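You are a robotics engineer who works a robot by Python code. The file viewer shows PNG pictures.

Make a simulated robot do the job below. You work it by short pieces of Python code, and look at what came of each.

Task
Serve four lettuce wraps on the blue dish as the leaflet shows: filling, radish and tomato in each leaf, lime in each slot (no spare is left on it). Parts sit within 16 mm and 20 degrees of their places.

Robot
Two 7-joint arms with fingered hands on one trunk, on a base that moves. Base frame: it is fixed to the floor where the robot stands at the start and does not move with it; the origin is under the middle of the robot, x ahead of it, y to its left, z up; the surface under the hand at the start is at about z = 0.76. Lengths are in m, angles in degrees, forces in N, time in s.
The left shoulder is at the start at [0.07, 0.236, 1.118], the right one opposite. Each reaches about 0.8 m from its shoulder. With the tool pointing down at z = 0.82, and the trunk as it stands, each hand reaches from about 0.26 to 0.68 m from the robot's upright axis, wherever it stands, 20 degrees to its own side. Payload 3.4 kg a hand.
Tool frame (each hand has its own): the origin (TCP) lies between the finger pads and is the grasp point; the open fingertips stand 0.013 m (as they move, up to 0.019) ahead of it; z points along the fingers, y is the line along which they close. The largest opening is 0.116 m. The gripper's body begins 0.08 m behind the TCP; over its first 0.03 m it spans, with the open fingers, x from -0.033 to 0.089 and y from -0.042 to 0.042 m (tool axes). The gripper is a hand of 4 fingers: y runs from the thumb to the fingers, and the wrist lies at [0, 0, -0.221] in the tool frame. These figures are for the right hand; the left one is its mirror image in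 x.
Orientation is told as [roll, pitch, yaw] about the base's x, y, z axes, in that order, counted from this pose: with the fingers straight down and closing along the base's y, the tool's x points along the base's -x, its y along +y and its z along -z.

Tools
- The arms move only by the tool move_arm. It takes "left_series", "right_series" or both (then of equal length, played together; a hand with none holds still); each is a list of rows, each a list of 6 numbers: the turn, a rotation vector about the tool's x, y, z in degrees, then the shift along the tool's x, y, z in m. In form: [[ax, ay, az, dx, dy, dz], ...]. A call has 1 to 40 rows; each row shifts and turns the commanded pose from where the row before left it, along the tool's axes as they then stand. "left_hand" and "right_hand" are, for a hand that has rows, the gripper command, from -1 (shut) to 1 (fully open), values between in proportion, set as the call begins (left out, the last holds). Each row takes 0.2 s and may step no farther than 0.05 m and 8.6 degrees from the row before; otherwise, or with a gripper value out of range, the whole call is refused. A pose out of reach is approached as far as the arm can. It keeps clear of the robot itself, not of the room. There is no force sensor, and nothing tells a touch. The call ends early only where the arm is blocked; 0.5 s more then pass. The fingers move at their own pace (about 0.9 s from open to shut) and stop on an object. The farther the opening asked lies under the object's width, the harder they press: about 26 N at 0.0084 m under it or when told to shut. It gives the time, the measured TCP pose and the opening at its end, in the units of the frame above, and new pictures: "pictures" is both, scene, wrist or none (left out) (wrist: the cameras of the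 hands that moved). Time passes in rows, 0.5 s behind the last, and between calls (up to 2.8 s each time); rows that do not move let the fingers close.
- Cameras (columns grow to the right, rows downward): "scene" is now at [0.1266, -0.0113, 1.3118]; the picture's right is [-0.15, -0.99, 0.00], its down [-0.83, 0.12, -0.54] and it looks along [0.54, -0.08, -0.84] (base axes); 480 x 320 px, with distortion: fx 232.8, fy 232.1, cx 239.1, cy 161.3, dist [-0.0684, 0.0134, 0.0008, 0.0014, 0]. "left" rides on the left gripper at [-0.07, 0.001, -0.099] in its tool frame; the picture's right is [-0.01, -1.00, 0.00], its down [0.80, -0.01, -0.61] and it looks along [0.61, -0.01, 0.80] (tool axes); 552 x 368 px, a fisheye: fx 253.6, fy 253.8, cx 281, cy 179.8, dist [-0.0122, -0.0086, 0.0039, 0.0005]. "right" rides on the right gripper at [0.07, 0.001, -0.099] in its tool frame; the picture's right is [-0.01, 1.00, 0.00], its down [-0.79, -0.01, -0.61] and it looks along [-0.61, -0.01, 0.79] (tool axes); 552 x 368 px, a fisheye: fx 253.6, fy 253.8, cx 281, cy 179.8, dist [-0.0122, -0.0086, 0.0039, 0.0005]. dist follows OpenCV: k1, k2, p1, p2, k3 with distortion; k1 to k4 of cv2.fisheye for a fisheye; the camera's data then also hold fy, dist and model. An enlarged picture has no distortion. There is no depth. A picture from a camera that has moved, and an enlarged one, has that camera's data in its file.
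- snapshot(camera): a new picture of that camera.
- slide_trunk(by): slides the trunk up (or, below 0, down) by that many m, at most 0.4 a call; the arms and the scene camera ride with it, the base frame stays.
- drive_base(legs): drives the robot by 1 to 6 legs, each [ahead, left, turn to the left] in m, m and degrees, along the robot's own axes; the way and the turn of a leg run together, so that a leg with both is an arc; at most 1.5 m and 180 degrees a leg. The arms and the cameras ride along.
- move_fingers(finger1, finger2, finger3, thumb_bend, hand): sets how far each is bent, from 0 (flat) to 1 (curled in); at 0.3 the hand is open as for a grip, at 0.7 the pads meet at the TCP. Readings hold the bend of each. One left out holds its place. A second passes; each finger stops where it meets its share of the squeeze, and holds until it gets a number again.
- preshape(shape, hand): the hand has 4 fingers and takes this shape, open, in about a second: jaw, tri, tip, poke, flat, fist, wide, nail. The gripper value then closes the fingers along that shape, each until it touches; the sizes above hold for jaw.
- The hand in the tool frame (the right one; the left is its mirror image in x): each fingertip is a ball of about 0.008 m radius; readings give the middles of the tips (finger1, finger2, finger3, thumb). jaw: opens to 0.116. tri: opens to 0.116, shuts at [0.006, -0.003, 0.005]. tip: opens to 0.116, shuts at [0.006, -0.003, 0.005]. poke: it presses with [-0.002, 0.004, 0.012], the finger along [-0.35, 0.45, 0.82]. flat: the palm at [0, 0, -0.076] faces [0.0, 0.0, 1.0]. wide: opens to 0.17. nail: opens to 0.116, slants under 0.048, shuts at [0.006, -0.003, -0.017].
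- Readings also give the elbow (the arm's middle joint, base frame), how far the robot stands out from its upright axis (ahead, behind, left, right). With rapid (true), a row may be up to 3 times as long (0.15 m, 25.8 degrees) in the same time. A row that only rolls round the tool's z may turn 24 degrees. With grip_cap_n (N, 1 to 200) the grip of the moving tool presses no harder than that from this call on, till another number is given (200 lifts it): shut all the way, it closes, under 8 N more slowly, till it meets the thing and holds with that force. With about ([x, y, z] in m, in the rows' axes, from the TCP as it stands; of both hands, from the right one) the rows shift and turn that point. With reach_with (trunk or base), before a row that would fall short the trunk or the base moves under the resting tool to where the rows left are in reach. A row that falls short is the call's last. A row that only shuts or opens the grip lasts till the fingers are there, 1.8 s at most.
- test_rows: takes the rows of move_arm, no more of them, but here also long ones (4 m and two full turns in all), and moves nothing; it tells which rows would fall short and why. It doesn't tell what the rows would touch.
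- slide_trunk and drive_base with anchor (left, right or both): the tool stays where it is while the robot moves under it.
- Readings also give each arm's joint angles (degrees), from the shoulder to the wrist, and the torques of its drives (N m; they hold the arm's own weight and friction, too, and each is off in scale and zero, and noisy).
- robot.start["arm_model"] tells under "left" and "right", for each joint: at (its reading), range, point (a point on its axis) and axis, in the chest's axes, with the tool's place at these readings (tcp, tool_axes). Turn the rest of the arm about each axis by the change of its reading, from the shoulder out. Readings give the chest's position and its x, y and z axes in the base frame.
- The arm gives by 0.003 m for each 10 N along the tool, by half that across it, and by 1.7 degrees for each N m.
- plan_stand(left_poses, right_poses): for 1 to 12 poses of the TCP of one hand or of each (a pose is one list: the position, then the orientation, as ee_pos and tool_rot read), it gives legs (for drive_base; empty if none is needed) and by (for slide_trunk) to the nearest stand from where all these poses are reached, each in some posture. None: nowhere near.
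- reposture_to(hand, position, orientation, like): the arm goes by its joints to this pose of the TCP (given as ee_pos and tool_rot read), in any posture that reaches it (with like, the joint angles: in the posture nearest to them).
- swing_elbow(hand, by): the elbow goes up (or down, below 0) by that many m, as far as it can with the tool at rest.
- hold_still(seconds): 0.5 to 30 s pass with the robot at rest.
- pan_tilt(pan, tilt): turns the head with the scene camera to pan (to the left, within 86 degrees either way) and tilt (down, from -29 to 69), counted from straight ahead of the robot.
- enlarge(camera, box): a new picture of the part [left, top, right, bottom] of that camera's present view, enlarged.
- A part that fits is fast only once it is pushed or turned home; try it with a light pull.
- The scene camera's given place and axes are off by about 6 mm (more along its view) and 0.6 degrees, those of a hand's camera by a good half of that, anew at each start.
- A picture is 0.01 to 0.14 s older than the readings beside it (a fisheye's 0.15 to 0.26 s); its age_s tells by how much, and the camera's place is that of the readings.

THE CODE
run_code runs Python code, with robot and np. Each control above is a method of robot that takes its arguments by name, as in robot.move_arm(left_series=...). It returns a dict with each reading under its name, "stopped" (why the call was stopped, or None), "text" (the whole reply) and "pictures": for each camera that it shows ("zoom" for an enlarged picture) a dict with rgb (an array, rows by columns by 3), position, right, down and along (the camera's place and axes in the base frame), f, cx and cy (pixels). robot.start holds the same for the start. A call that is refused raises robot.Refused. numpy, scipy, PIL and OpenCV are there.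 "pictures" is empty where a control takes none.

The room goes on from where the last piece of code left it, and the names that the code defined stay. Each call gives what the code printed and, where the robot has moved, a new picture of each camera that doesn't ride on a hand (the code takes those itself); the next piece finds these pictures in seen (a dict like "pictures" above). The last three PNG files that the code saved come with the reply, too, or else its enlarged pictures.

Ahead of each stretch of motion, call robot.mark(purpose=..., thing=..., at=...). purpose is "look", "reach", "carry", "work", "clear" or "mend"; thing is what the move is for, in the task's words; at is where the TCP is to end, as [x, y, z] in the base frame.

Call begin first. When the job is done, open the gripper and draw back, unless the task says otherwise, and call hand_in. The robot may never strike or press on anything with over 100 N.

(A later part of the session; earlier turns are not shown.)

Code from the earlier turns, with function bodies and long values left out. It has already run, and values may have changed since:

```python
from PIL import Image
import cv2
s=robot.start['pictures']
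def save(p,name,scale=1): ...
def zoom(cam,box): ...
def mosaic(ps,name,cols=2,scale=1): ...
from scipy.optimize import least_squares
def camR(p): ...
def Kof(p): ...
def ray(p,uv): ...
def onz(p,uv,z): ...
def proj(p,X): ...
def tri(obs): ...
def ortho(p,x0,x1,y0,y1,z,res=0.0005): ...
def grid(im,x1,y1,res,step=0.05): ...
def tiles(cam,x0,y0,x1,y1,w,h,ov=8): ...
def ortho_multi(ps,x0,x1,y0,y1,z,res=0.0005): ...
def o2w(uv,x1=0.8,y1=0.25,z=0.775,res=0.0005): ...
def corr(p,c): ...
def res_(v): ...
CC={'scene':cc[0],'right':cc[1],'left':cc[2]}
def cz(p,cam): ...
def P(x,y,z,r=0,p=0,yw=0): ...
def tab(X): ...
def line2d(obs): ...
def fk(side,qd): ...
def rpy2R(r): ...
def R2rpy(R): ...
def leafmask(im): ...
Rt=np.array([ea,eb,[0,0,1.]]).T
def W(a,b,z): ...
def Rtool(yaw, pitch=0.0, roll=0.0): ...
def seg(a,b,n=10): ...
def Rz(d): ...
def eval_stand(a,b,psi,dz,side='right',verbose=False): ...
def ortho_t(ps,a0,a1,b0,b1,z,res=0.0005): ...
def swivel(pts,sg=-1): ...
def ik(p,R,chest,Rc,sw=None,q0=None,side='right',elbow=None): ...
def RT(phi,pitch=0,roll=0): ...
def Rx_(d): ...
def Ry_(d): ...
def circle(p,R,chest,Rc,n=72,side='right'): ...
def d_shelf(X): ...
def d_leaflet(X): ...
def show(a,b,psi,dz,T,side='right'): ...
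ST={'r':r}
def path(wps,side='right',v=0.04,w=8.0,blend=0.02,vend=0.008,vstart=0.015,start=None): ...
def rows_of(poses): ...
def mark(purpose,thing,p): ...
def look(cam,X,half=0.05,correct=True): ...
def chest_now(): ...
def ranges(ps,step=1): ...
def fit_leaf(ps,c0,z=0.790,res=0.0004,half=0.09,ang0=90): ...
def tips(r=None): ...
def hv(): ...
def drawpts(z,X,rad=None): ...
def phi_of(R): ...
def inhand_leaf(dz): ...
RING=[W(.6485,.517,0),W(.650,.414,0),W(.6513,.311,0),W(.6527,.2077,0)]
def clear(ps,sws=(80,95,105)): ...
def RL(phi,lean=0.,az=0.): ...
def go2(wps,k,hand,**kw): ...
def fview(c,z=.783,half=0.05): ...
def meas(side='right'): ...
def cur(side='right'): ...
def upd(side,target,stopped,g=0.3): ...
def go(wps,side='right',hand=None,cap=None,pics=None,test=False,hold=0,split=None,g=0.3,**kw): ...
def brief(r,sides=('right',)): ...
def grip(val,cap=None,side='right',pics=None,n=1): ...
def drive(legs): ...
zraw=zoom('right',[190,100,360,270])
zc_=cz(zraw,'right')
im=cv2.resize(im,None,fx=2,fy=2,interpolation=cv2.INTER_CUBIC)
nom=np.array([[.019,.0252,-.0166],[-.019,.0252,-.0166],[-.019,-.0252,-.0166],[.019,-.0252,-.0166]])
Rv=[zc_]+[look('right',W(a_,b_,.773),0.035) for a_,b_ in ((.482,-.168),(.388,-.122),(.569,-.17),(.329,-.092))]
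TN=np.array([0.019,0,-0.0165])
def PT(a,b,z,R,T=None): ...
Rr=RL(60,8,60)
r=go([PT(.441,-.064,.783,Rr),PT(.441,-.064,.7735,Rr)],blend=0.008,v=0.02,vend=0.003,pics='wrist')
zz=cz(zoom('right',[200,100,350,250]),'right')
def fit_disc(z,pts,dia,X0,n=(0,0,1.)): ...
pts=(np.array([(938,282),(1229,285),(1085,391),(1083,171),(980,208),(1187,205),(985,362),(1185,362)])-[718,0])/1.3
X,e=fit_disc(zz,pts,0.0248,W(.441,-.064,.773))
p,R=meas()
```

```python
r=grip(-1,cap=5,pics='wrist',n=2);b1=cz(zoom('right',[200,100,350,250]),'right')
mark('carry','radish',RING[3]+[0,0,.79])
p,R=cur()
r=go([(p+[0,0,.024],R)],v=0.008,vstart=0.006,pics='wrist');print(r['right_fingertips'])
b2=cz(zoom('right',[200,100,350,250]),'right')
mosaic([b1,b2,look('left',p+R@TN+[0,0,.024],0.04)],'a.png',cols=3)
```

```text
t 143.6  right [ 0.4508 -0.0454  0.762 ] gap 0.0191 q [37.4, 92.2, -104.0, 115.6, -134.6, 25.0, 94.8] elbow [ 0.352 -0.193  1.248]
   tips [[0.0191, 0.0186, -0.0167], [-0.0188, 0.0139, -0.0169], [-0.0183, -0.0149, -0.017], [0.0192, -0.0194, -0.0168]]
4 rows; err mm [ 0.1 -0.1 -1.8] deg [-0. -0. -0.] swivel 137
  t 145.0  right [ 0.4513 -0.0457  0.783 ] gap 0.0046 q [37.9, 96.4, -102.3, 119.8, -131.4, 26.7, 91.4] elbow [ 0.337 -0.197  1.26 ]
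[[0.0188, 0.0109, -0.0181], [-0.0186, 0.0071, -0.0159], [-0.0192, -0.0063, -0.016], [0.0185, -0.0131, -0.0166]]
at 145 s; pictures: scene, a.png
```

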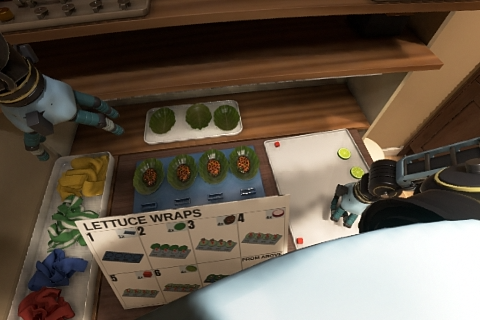

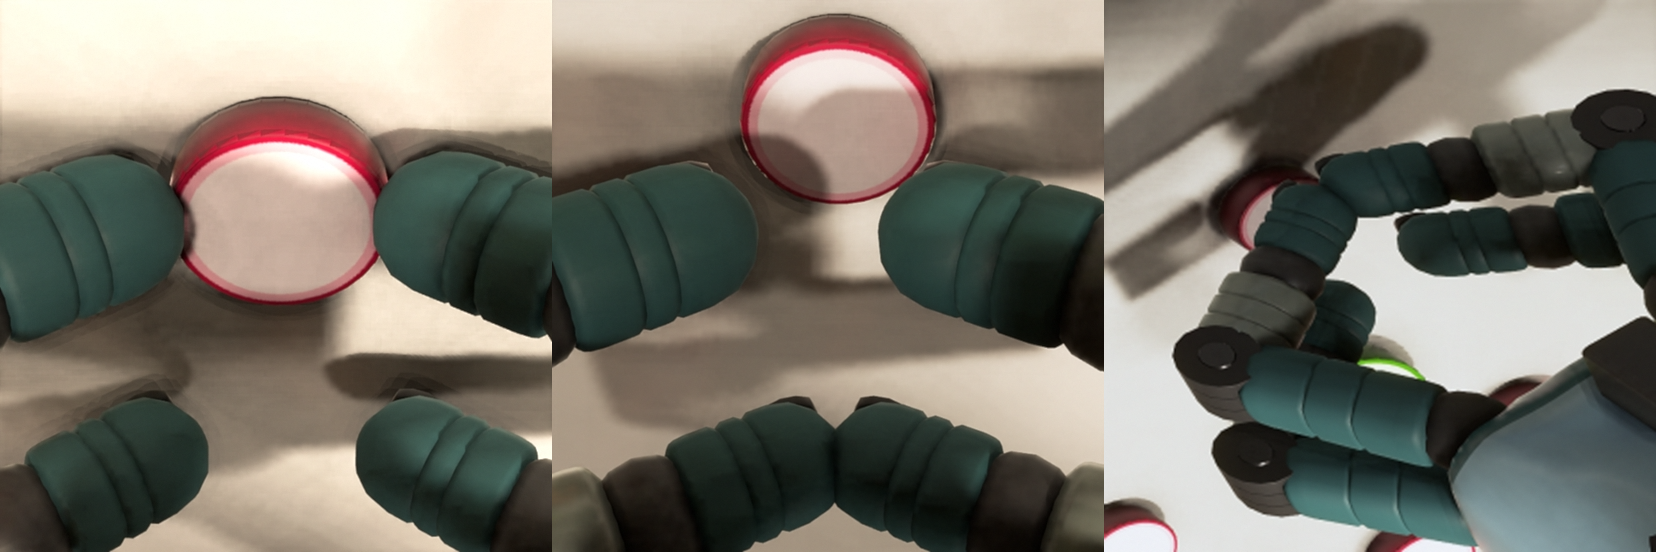

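```python
def red_disc(z,c0,zt,half=0.022,res=0.0001,dia=0.0248):
    """centre of a radish's top face from its white flesh, on plane zt"""
    a1,b1=c0[0]+half,c0[1]+half
    im=ortho_t([z],c0[0]-half,a1,c0[1]-half,b1,zt,res);f=im.astype(float)
    red=(f[...,0]-f[...,1])/(f[...,0]+8)>0.45
    c=np.array(c0[:2],float)
    for it in range(4):
        P=[]
        for t in np.radians(np.arange(0,360,4)):
            ks=np.arange(0.004,0.02,res);Q=c+ks[:,None]*[np.cos(t),np.sin(t)]
            v=np.clip(((a1-Q[:,0])/res).round().astype(int),0,im.shape[0]-1);u=np.clip(((b1-Q[:,1])/res).round().astype(int),0,im.shape[1]-1)
            m=red[v,u]
            if m.any() and not m[0]: P.append(Q[np.argmax(m)])
        P=np.array(P)
        x=least_squares(lambda x:np.linalg.norm(P-x[:2],axis=1)-x[2],np.r_[c,0.012],loss='soft_l1',f_scale=0.0002).x;c=x[:2]
    cv2.circle(im,(int((b1-c[1])/res),int((a1-c[0])/res)),int(x[2]/res),(0,255,255),1)
    return c,x[2],len(P),im
c,rad,n,im=red_disc(b2,(.441,-.064),0.7727);print(c,rad,n)
mark('mend','radish',W(.451,-.046,.757))
p,R=cur()
r=go([(p-[0,0,.002],R)],hand=-0.38,hold=2)
r=go([PT(c[0],c[1],.7705,Rr)],v=0.012,vend=0.003,pics='wrist',g=0);print(tab(tips()),r['right_fingertips'],r['right_joint torques'])
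zz=cz(zoom('right',[200,100,350,250]),'right');c2,rad,n,im2=red_disc(zz,c,0.7727);print(c2,rad,n)
mosaic([im,zz,im2],'a.png',cols=3)
```

```text
[ 0.4433 -0.0617] 0.011966763215993286 90
3 rows; err mm [-0.2  1.  -0.1] deg [-0.  -0.  -0.1] swivel 137
  t 145.8  right [ 0.451  -0.0446  0.7821] gap 0.0348 q [37.8, 96.1, -102.5, 119.7, -132.0, 26.7, 92.1] elbow [ 0.341 -0.197  1.263]
3 rows; err mm [-0.6 -0.4  2.6] deg [-0.5  0.2  0.1] swivel 138
  t 147.0  right [ 0.4533 -0.0438  0.7594] gap 0.033 q [36.9, 91.7, -103.2, 115.2, -134.0, 25.4, 94.4] elbow [ 0.351 -0.192  1.246]
[[ 0.4223 -0.0495  0.7745]
 [ 0.4401 -0.0162  0.778 ]
 [ 0.4836 -0.0422  0.7789]
 [ 0.4636 -0.0738  0.7751]] [[0.0182, 0.0239, -0.0177], [-0.0196, 0.0251, -0.0163], [-0.0189, -0.0256, -0.0171], [0.0186, -0.024, -0.0182]] [0.83, 6.45, 0.12, 0.6, 0.15, 0.38, 0.05]
[ 0.4432 -0.0615] 0.011882395273151982 90
at 147 s; pictures: scene, a.png
```

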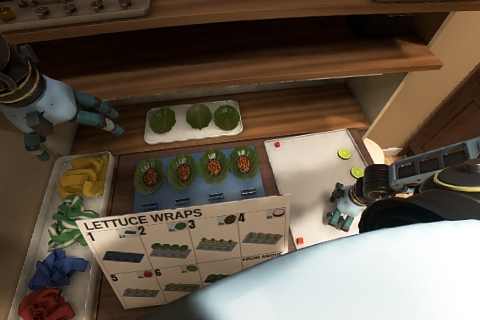

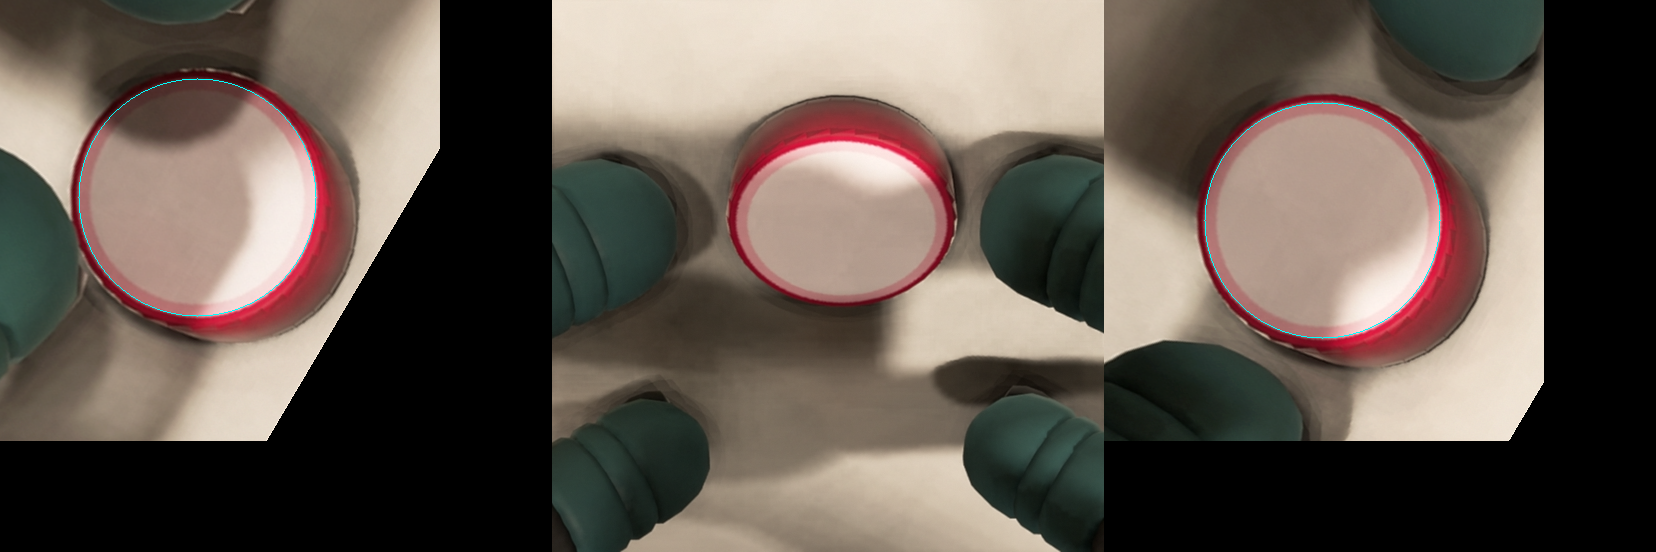

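```python
r=grip(-1,cap=5,pics='wrist',n=6);b1=cz(zoom('right',[200,100,350,250]),'right');print(tab(tips()),r['right_joint torques'])
p,R=cur()
mosaic([b1,look('left',p+R@TN,0.04)],'a.png',cols=2,scale=1.3)
```

```text
t 148.9  right [ 0.4524 -0.0442  0.7595] gap 0.0152 q [36.9, 91.6, -103.3, 115.0, -133.9, 25.3, 94.4] elbow [ 0.351 -0.192  1.244]
   tips [[0.0187, 0.0183, -0.0191], [-0.0197, 0.0073, -0.0182], [-0.0185, -0.0062, -0.0181], [0.0188, -0.018, -0.0195]]
[[ 0.426  -0.0532  0.776 ]
 [ 0.4547 -0.0257  0.7801]
 [ 0.4658 -0.0335  0.7799]
 [ 0.4573 -0.0716  0.7764]] [1.45, 5.56, 0.97, 1.19, 0.22, -0.06, 0.03]
at 149 s; pictures: scene, a.png
```

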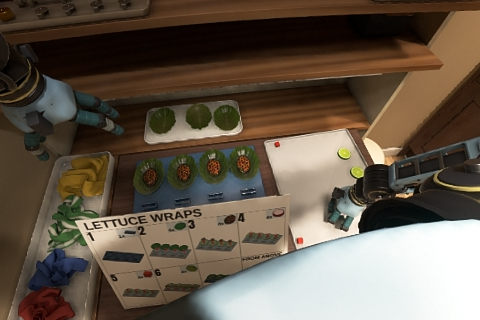

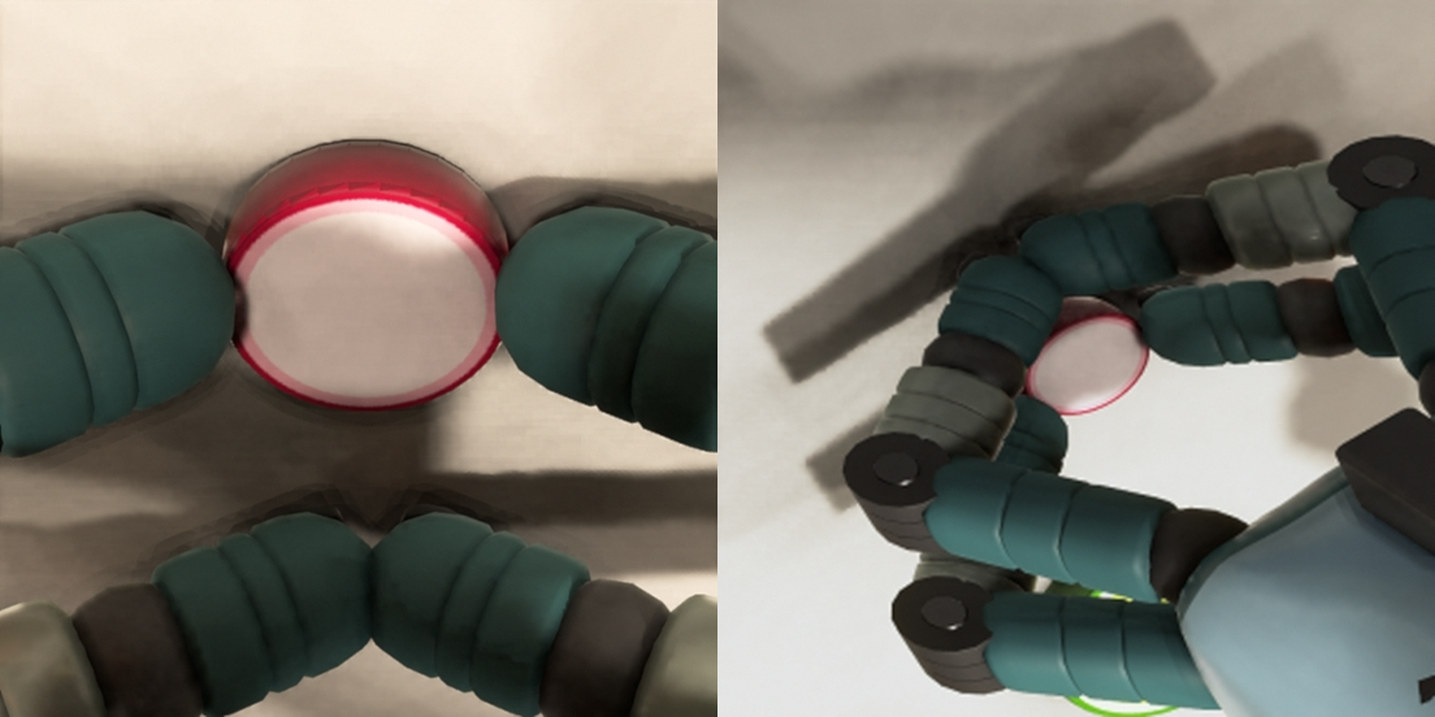

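```python
p,R=cur()
r=go([(p-[0,0,.0025],R)],g=0);print(r['right_fingertips'],tab(tips())[[0,3]],r['right_joint torques'])
mark('carry','radish',RING[3]+[0,0,.79])
p,R=cur()
r=go([(p+[0,0,.022],R)],v=0.007,vstart=0.004,pics='wrist');print(r['right_fingertips'])
b2=cz(zoom('right',[200,100,350,250]),'right')
p,R=cur()
mosaic([b2,look('left',p+R@TN,0.04)],'a.png',cols=2,scale=1.3)
```

```text
1 rows; err mm [-1.2 -0.3  4.2] deg [-0.4  0.2  0. ] swivel 138
  t 149.4  right [ 0.4524 -0.0439  0.759 ] gap 0.0149 q [36.9, 91.3, -103.3, 114.9, -134.2, 25.4, 94.7] elbow [ 0.351 -0.195  1.246]
[[0.0182, 0.0182, -0.0193], [-0.019, 0.006, -0.0184], [-0.0185, -0.0062, -0.0181], [0.0188, -0.018, -0.0195]] [[ 0.4263 -0.0526  0.7757]
 [ 0.4573 -0.0713  0.7759]] [0.54, 4.23, 0.8, 1.63, 0.14, -0.29, 0.11]
4 rows; err mm [-0.6 -1.5  1.4] deg [ 0.1  0.1 -0.2] swivel 137
  t 150.6  right [ 0.4529 -0.045   0.7782] gap 0.0134 q [37.2, 95.2, -101.9, 118.5, -131.0, 26.4, 91.3] elbow [ 0.343 -0.198  1.26 ]
[[0.0188, 0.0192, -0.0182], [-0.0188, 0.0069, -0.0176], [-0.0185, -0.0062, -0.0181], [0.0186, -0.0181, -0.0176]]
at 151 s; pictures: scene, a.png
```

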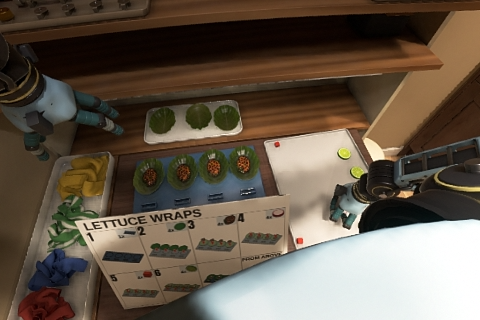

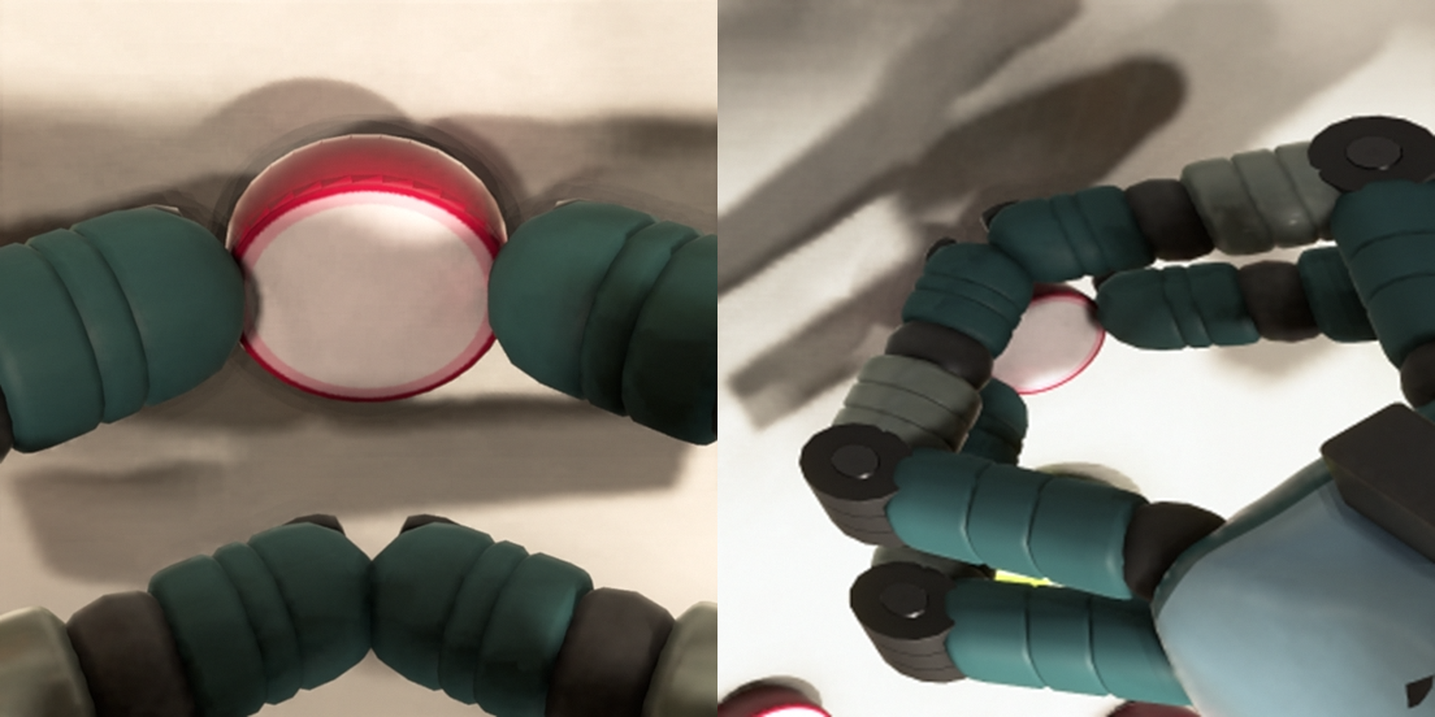

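```python
def dish_views(z=0.793,cams=('scene','left'),res=0.0003,a0=.575,a1=.725):
    ims=[]
    for cam in cams:
        V=[look(cam,RING[i]+[0,0,z],0.07) for i in range(4)]
        im=ortho_t(V,a0,a1,0.14,0.58,z,res)
        for i in range(4):
            t=tab(RING[i]);u=int(round((0.58-t[1])/res));v=int(round((a1-t[0])/res))
            cv2.line(im,(u,0),(u,im.shape[0]),(0,255,255),1);cv2.line(im,(u-150,v),(u+150,v),(0,255,255),1)
        ims.append(im)
    return ims
mosaic(dish_views(),'a.png',cols=1)
```

```text
at 151 s; pictures: a.png
```

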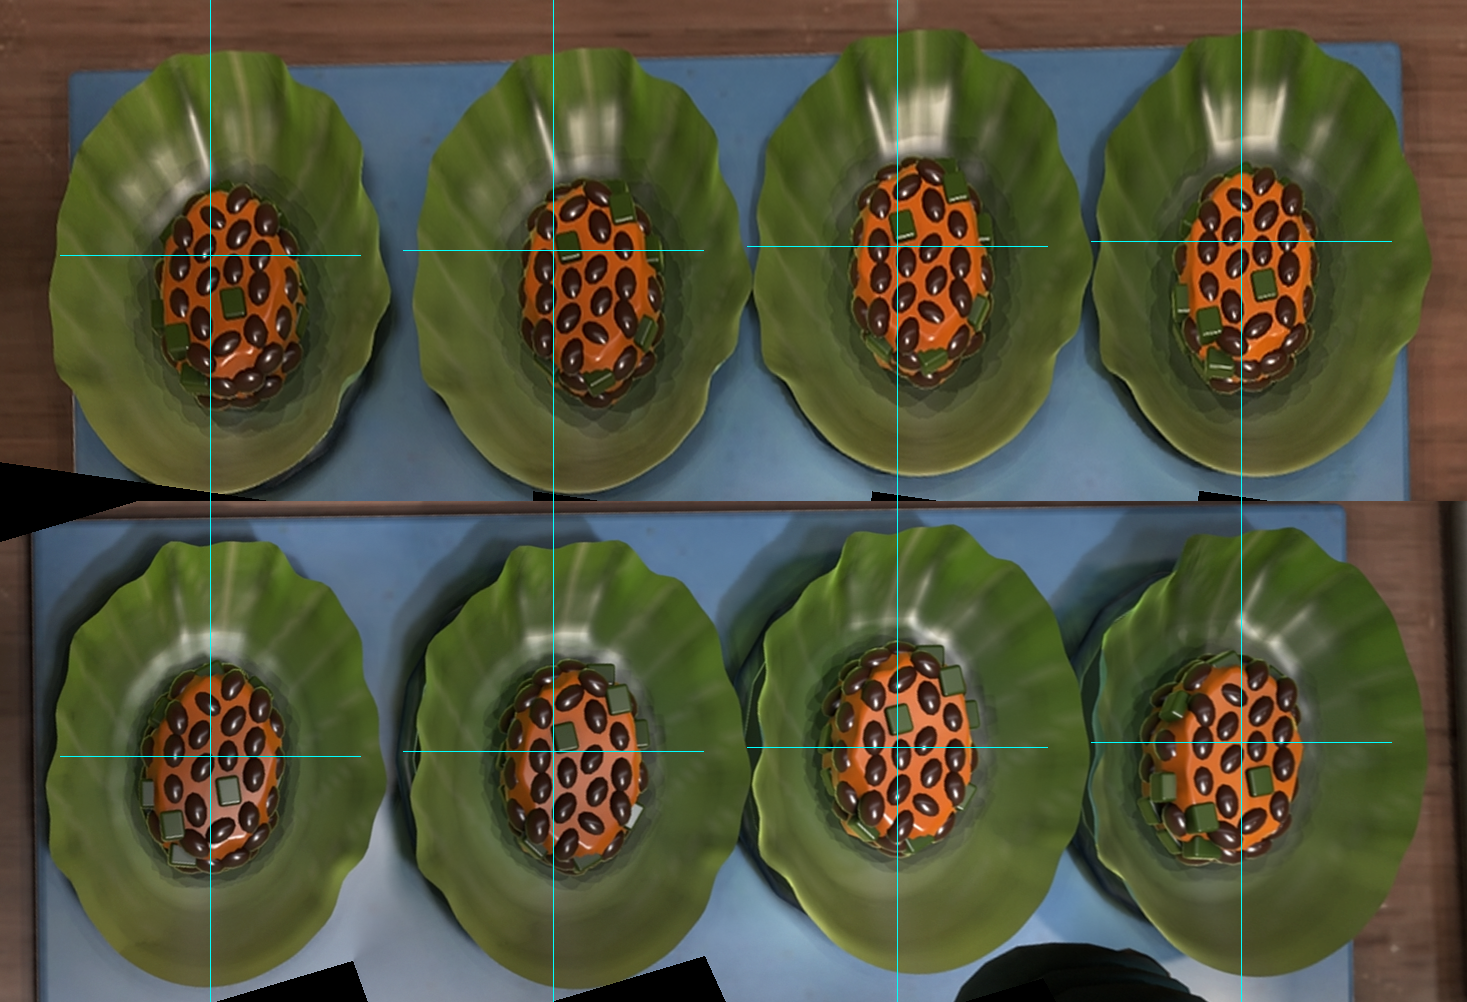

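```python
TN=np.array([0.019,0,-0.0175])
FC=[np.array(x) for x in ((.6465,.515),(.646,.407),(.652,.309),(.648,.207))]
Rh=RL(20,12,20)
wp=[PT(.50,-.02,.815,RL(50,8,50)),PT(.60,.12,.822,RL(30,10,30)),PT(.658,.207,.818,Rh)]
clear(go(wp,test=True,blend=0.03),(85,100,115))
r=go(wp,blend=0.03,v=0.03,vstart=0.008,pics='wrist');print(r['right_fingertips'])
def fillview(i,z=0.793,half=0.045):
    zz=look('right',W(*FC[i],z),0.05);c=FC[i]
    return grid(ortho_t([zz],c[0]-half,c[0]+half,c[1]-half,c[1]+half,z,0.0002),c[0]+half,c[1]+half,0.0002,0.01)
b2=cz(zoom('right',[200,100,350,250]),'right')
mosaic([b2,fillview(3)],'a.png',cols=2,scale=1.3)
```

```text
12 rows: every row is in reach
min clearance by swivel {85: 0.029, 100: 0.024, 115: 0.02} Lmax 0.461
14 rows; err mm [ 0.5  1.4 -0.2] deg [0.4 0.1 0.1] swivel 88
  t 153.9  right [0.6793 0.216  0.8046] gap 0.0 q [57.7, 43.1, -90.0, 87.1, -123.5, 58.8, 139.3] elbow [ 0.493 -0.041  1.15 ]
[[0.0188, 0.0071, -0.0179], [-0.0195, 0.0055, -0.0168], [-0.0183, -0.0053, -0.0159], [0.019, -0.0052, -0.0177]]
at 154 s; pictures: scene, a.png
```

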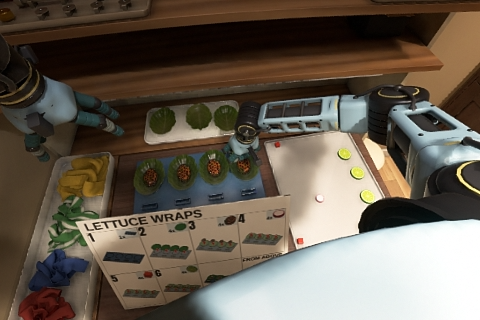

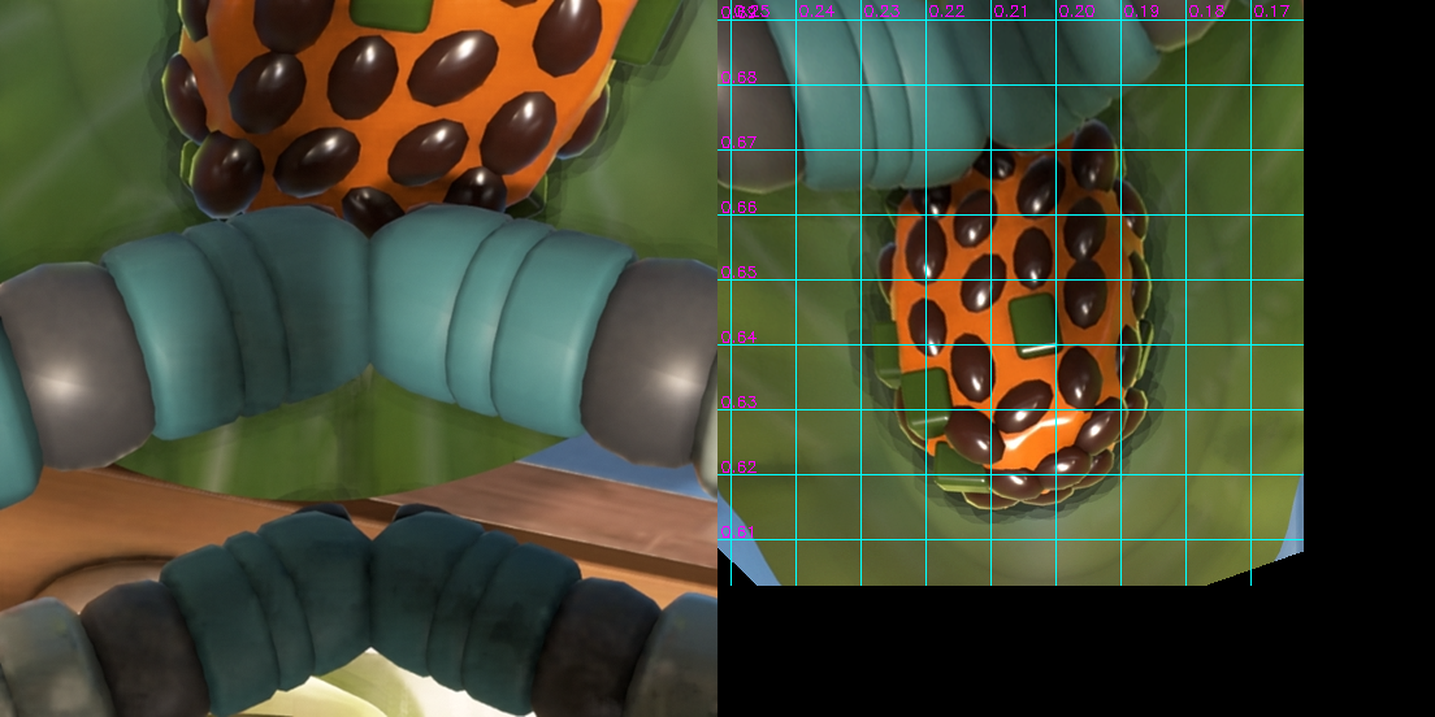

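```python
z1=look('scene',W(.5,-.02,.773),0.06);z2=look('left',W(.5,-.02,.773),0.06)
im=grid(ortho_t([z1],.42,.58,-.1,.06,.773,0.0003),.58,.06,0.0003,0.02)
mosaic([z1,z2,im],'a.png',cols=3)
```

```text
at 154 s; pictures: a.png
```

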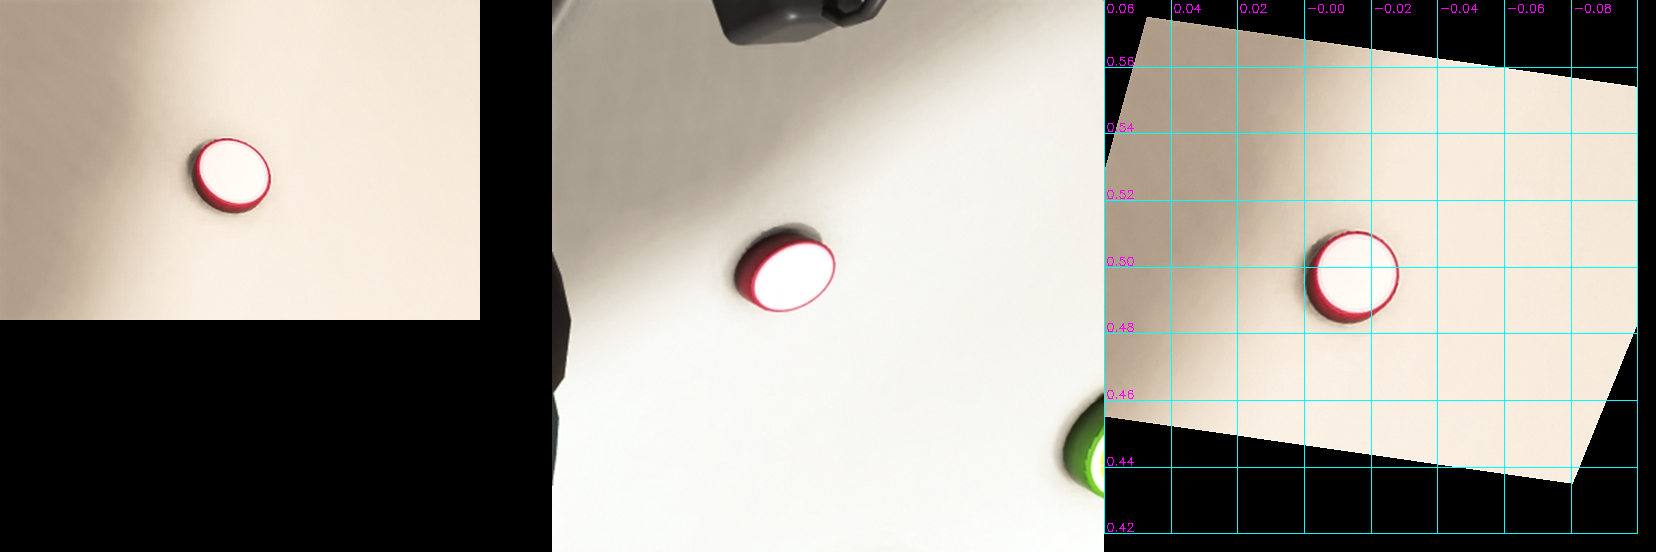

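```python
TN=np.array([0.019,0,-0.0165])
mark('mend','radish',W(.502,-.012,.757))
Rr=RL(30,2,30)
r=go([PT(.60,.12,.822,RL(25,8,25)),PT(.505,-.008,.80,Rr),PT(.502,-.012,.786,Rr)],hand=-0.40,blend=0.015,pics='wrist');print(r['right_fingertips'])
def hz(): return cz(zoom('right',[200,100,350,250]),'right')
zz=hz();c,rad,n,im=red_disc(zz,(.502,-.012),0.7727);print(c,rad,n,tab(meas()[0]+meas()[1]@TN),tab(cur()[0]+cur()[1]@TN))
mosaic([zz,im],'a.png',cols=2)
```

```text
10 rows; err mm [ 3.2 -0.1 -1.7] deg [ 0.3 -0.3  0. ] swivel 117
  t 156.4  right [ 0.5222 -0.0023  0.7685] gap 0.0346 q [45.8, 80.9, -98.9, 110.9, -124.6, 43.5, 121.6] elbow [ 0.386 -0.174  1.214]
[[0.0193, 0.0242, -0.0169], [-0.0189, 0.025, -0.0178], [-0.0185, -0.0249, -0.0171], [0.0188, -0.0248, -0.0165]]
[ 0.4974 -0.0149] 0.01155000124069713 90 [ 0.5052 -0.0122  0.7842] [ 0.503  -0.0121  0.7855]
at 156 s; pictures: scene, a.png
```

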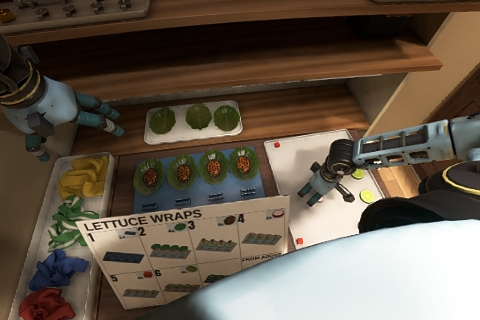

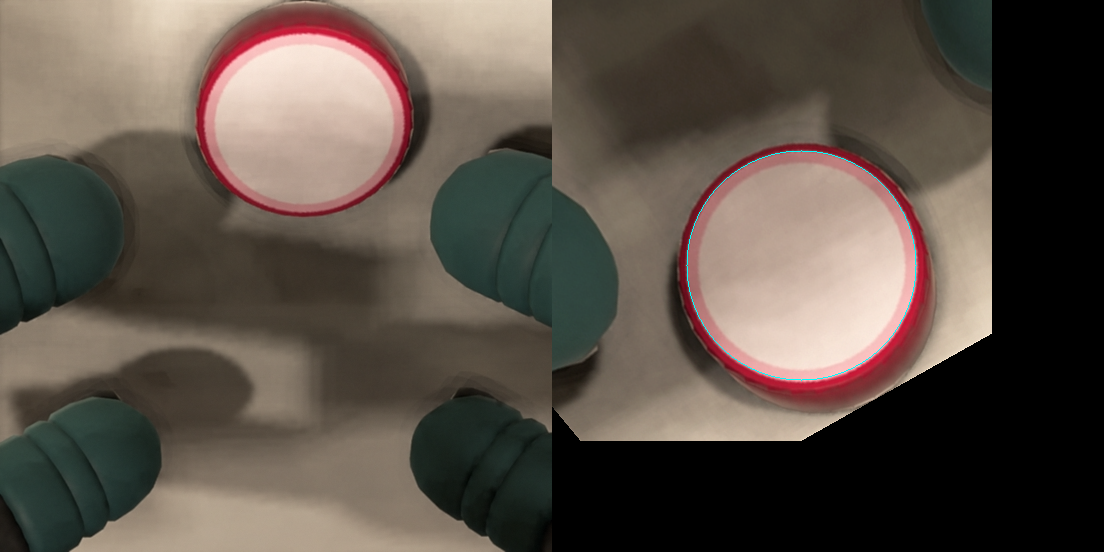

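```python
def rad_rel(c0,zz=None,zt=0.7727):
    """radish top centre (table frame, by apparent size) and its offset from the tips' middle"""
    zz=zz or hz();c,rad,n,im=red_disc(zz,c0,zt);o=tab(zz['position']);X=o+(np.r_[c,zt]-o)*0.0119/rad
    p,R=meas();d=X-tab(p+R@TN);print('radish',X,'rel to tips mm',(d*1000).round(1),n);return X,d,zz
X,d,_=rad_rel(c,zz)
p,R=cur()
r=go([(p+W(d[0],d[1],-0.002),R),(p+W(d[0],d[1],d[2]+0.0005),R)],blend=0.005,v=0.012,vend=0.003,g=0);print(r['right_fingertips'],r['right_joint torques'])
X,d,zz=rad_rel(X[:2]);mosaic([zz],'a.png',cols=1)
```

```text
radish [ 0.4987 -0.0142  0.77  ] rel to tips mm [ -6.5  -1.9 -14.2] 90
3 rows; err mm [-0.5  1.9  3.6] deg [-0.3 -0.1 -0. ] swivel 118
  t 157.5  right [ 0.513  -0.0023  0.7596] gap 0.0328 q [44.2, 79.7, -99.4, 110.0, -126.6, 42.5, 123.4] elbow [ 0.391 -0.173  1.211]
[[0.0186, 0.0244, -0.018], [-0.0189, 0.025, -0.0178], [-0.0185, -0.0249, -0.0171], [0.0187, -0.0246, -0.0182]] [3.06, 4.21, 1.64, 0.96, 0.18, -0.14, 0.01]
radish [ 0.5    -0.0119  0.7732] rel to tips mm [ 4.1  0.2 -2.2] 90
at 158 s; pictures: scene, a.png
```

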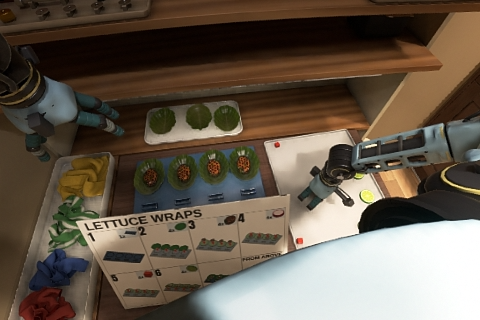

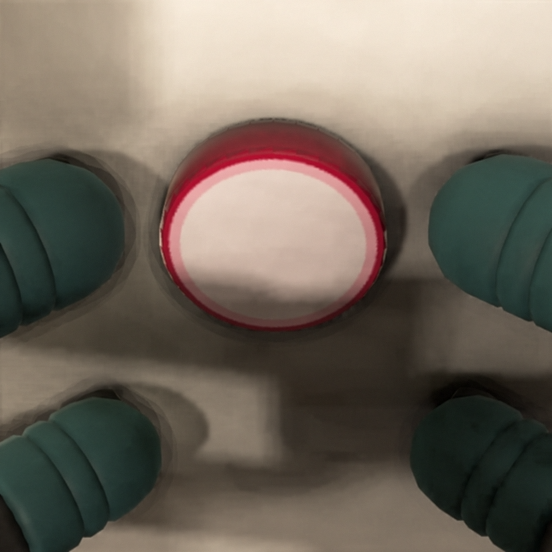

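```python
p,R=cur()
r=go([(p+W(0.0032,0.0005,0.0005),R)],hold=1,g=0);print(r['right_fingertips'],r['right_joint torques'])
X,d,zz=rad_rel(X[:2]);mosaic([zz],'a.png',cols=1);print(zz['age_s'])
```

```text
2 rows; err mm [-3.7  0.5  1.3] deg [-0.4  0.3 -0. ] swivel 118
  t 158.2  right [ 0.5129 -0.0032  0.7578] gap 0.0328 q [44.5, 79.4, -99.2, 109.6, -125.9, 43.1, 123.0] elbow [ 0.391 -0.171  1.207]
[[0.0186, 0.0244, -0.018], [-0.0189, 0.025, -0.0178], [-0.0185, -0.0249, -0.0171], [0.0195, -0.0235, -0.0174]] [5.51, 4.02, 3.85, 0.66, -0.33, -0.58, -0.03]
radish [ 0.5007 -0.0108  0.7717] rel to tips mm [ 4.6  2.1 -2.1] 90
0.228
at 158 s; pictures: scene, a.png
```

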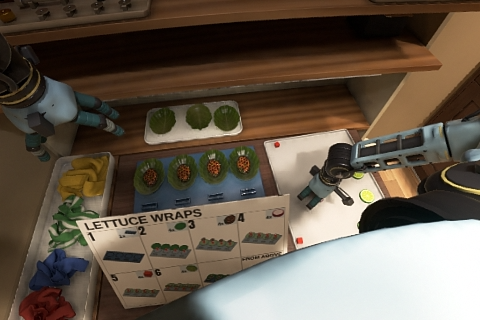

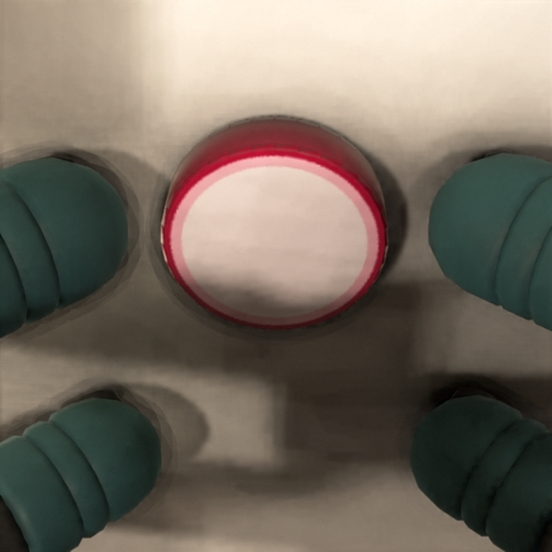

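```python
# camera in tool frame, from the start picture
R_s=rpy2R(robot.start['right_tool_rot']);p_s=np.array(robot.start['right_ee_pos'])
cs_=cz(s['right'],'right');CAMP=R_s.T@(cs_['position']-p_s);CAMR=R_s.T@camR(cs_);print(CAMP,CAMR.T)
def repose(z,pose=None):
    p,R=pose or meas();q=dict(z);q['position']=p+R@CAMP;q['right'],q['down'],q['along']=(R@CAMR).T;return q
def hz(box=(200,100,350,250)): return repose(zoom('right',list(box)))
p,R=cur()
r=go([(p+W(-0.0008,0,0.0025),R)],hold=2,g=0);print(r['right_fingertips'],r['right_joint torques'])
X,d,zz=rad_rel(X[:2]);mosaic([zz],'a.png',cols=1);print(meas()[1].T@(Rt@d))
```

```text
[ 0.0704  0.0008 -0.0978] [[-0.0136  0.9999  0.0018]
 [-0.7952 -0.0098 -0.6062]
 [-0.6062 -0.0097  0.7953]]
3 rows; err mm [ 0.6  1.7 -0.6] deg [-0.3  0.1 -0. ] swivel 118
  t 159.4  right [ 0.5165 -0.002   0.7584] gap 0.0292 q [44.4, 79.6, -99.2, 109.8, -126.1, 42.8, 123.0] elbow [ 0.388 -0.174  1.211]
[[0.0186, 0.0225, -0.0182], [-0.0185, 0.0211, -0.0193], [-0.0191, -0.0203, -0.0183], [0.0188, -0.023, -0.0179]] [4.48, 5.09, 3.06, 1.93, 0.07, -0.12, 0.11]
radish [ 0.5033 -0.0124  0.7717] rel to tips mm [ 3.8 -0.7 -2.6] 90
[-0.0028 -0.0025  0.0027]
at 159 s; pictures: scene, a.png
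```

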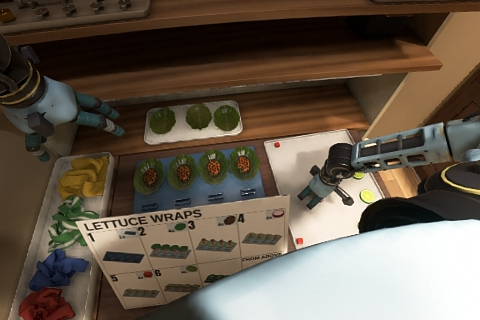

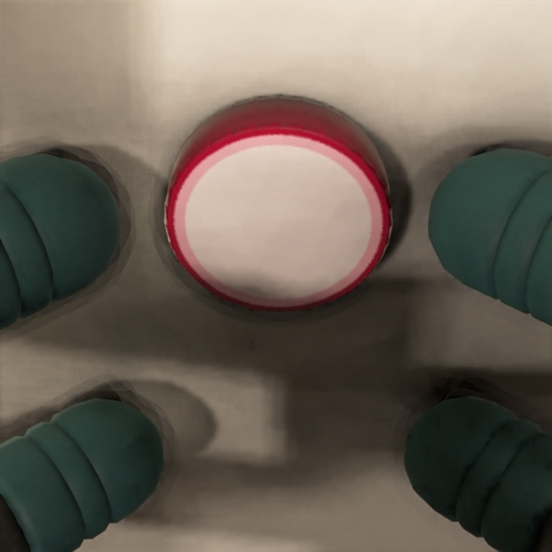

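```python
pn={'position':np.array([0.07,0.001,-0.099]),'right':(R_s.T@camR(s['right']))[:,0],'down':(R_s.T@camR(s['right']))[:,1],'along':(R_s.T@camR(s['right']))[:,2]}
pc=corr(pn,CC['right']);CAMP=pc['position'];CAMR=camR(pc);print(CAMP)
sn=robot.snapshot(camera='right');print(sn.keys())
p,R=meas();print(R.T@(sn['pictures']['right']['position']-p),sn['pictures']['right']['age_s'])
def tipcheck(zz,T):
    im=cv2.resize(np.asarray(zz['rgb']).astype(np.uint8),None,fx=2,fy=2,interpolation=cv2.INTER_CUBIC);p,R=meas()
    for t in p+np.array(T)@R.T:
        uv=proj(zz,t)*2+0.5;d=(t-zz['position'])@camR(zz)[:,2];cv2.circle(im,(int(uv[0]),int(uv[1])),int(2*zz['f']*0.008/d),(0,255,255),1)
    return im
X,d,zz=rad_rel(X[:2]);print(meas()[1].T@(Rt@d))
Image.fromarray(tipcheck(zz,ST['r']['right_fingertips'])).save('a.png')
```

```text
[ 0.0709  0.0028 -0.0987]
dict_keys(['stopped', 'text', 'taken', 'pictures'])
[ 0.0706 -0.0004 -0.097 ] 0.222
radish [ 0.5018 -0.011   0.7726] rel to tips mm [ 2.3  0.7 -1.7] 90
[-0.0023 -0.0005  0.0018]
at 159 s; pictures: a.png
```

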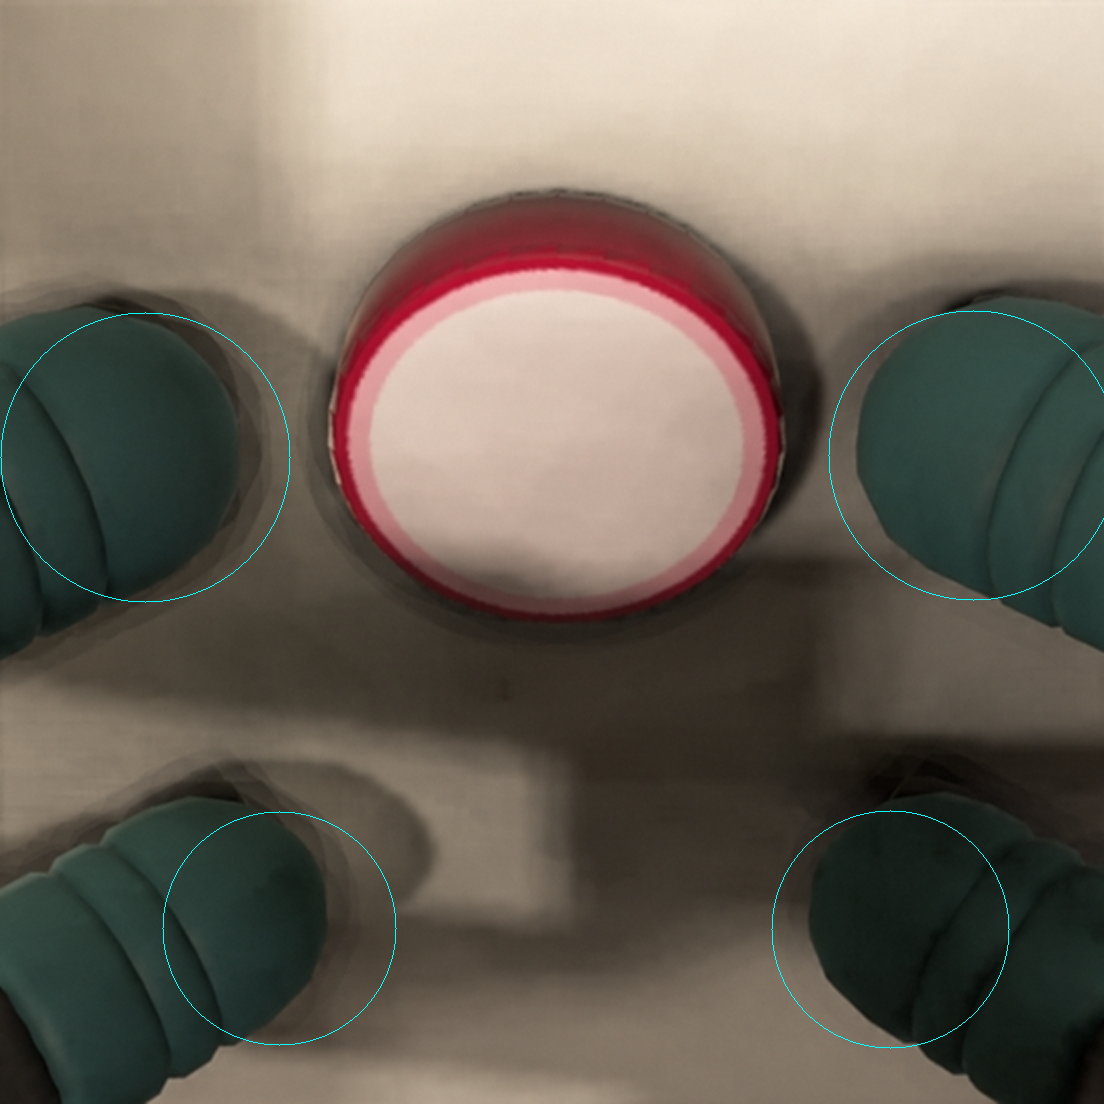

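```python
r=grip(-1,cap=1.5,n=5);print(r['right_joint torques'])
X,d,b1=rad_rel(X[:2]);print(meas()[1].T@(Rt@d))
mosaic([b1],'a.png',cols=1)
```

```text
t 161.4  right [ 0.5161 -0.002   0.7585] gap 0.0152 q [44.4, 79.7, -99.2, 109.9, -126.3, 42.6, 123.1] elbow [ 0.388 -0.174  1.211]
   tips [[0.0189, 0.0194, -0.0173], [-0.0185, 0.0073, -0.0175], [-0.0189, -0.0068, -0.0177], [0.0194, -0.0187, -0.0164]]
[5.19, 5.96, 3.55, 2.05, 0.09, -0.02, -0.01]
radish [ 0.5017 -0.011   0.7736] rel to tips mm [ 2.7  0.8 -0.7] 85
[-0.0027 -0.0007  0.0008]
at 161 s; pictures: scene, a.png
```

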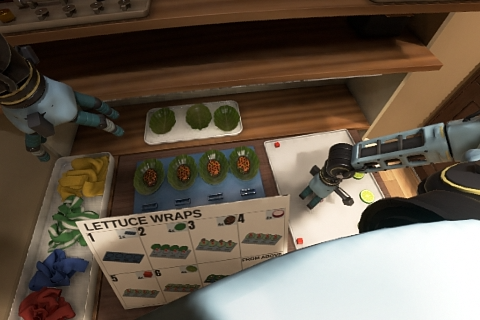

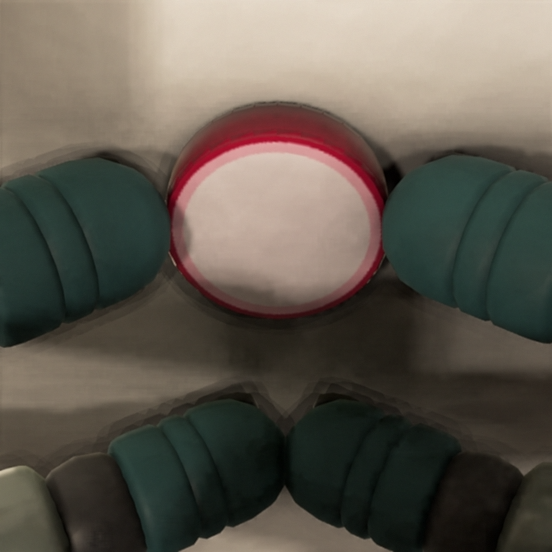

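```python
mark('carry','radish',RING[3]+[0,0,.79])
p,R=cur()
r=go([(p+[0,0,.012],R)],v=0.006,vstart=0.004,hold=3);print(r['right_fingertips'])
X,d,b2=rad_rel(X[:2],zt=0.7727+0.011);print(meas()[1].T@(Rt@d))
mosaic([b1,b2],'a.png',cols=2)
```

```text
6 rows; err mm [-1.   0.8 -1.4] deg [-0.2 -0.1 -0. ] swivel 117
  t 162.7  right [ 0.5149 -0.0026  0.7695] gap 0.0149 q [45.0, 81.8, -98.5, 112.3, -125.6, 43.9, 122.5] elbow [ 0.384 -0.173  1.215]
[[0.0189, 0.0194, -0.0173], [-0.0185, 0.0073, -0.0175], [-0.0189, -0.0068, -0.0177], [0.0194, -0.0187, -0.0164]]
radish [ 0.5007 -0.0114  0.784 ] rel to tips mm [ 2.7  0.9 -1.3] 83
[-0.0028 -0.0005  0.0014]
at 163 s; pictures: scene, a.png
```

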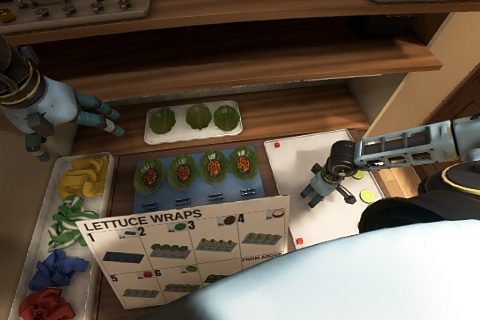

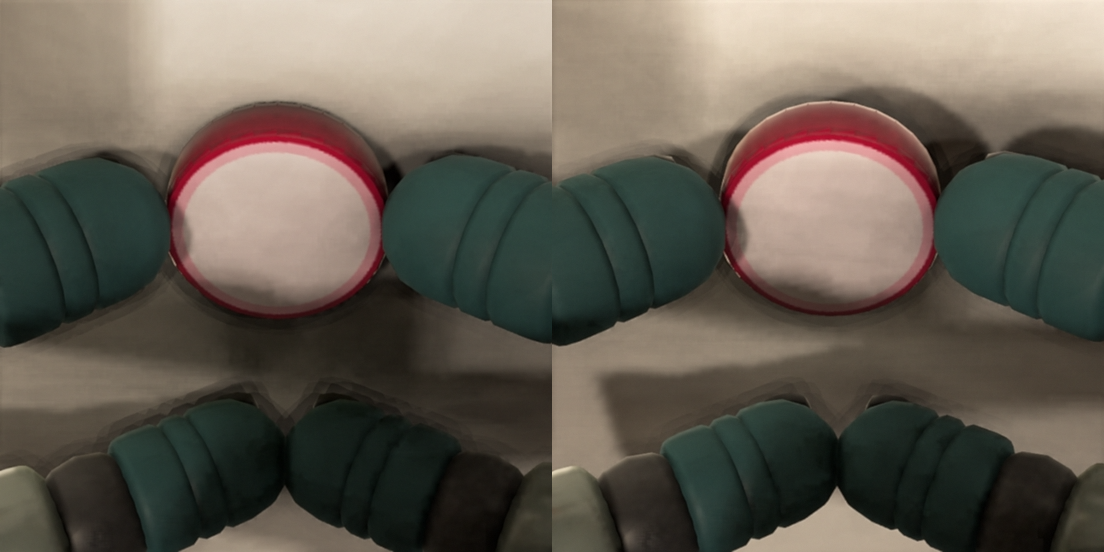

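```python
r=go([PT(.615,.075,.79,RL(22,4,22))],v=0.04,cap=1);print(r['right_fingertips'])
p,R=meas();t=tab(p+R@TN)
X,d,b3=rad_rel(t[:2]+[0.0027,0.001],zt=t[2]-0.0015);print(meas()[1].T@(Rt@d))
mosaic([b1,b2,b3],'a.png',cols=3)
```

```text
7 rows; err mm [-1.3  0.6  0.8] deg [ 0.2 -0.1  0. ] swivel 100
  t 164.6  right [0.6324 0.0831 0.7757] gap 0.0148 q [53.1, 60.9, -92.3, 92.9, -114.9, 53.7, 124.4] elbow [ 0.453 -0.113  1.172]
[[0.0189, 0.0194, -0.0173], [-0.0185, 0.0073, -0.0175], [-0.0189, -0.0068, -0.0177], [0.0194, -0.0187, -0.0164]]
radish [0.616  0.0759 0.7904] rel to tips mm [ 2.3  0.4 -0.4] 82
[-0.0022 -0.0005  0.0006]
at 165 s; pictures: scene, a.png
```

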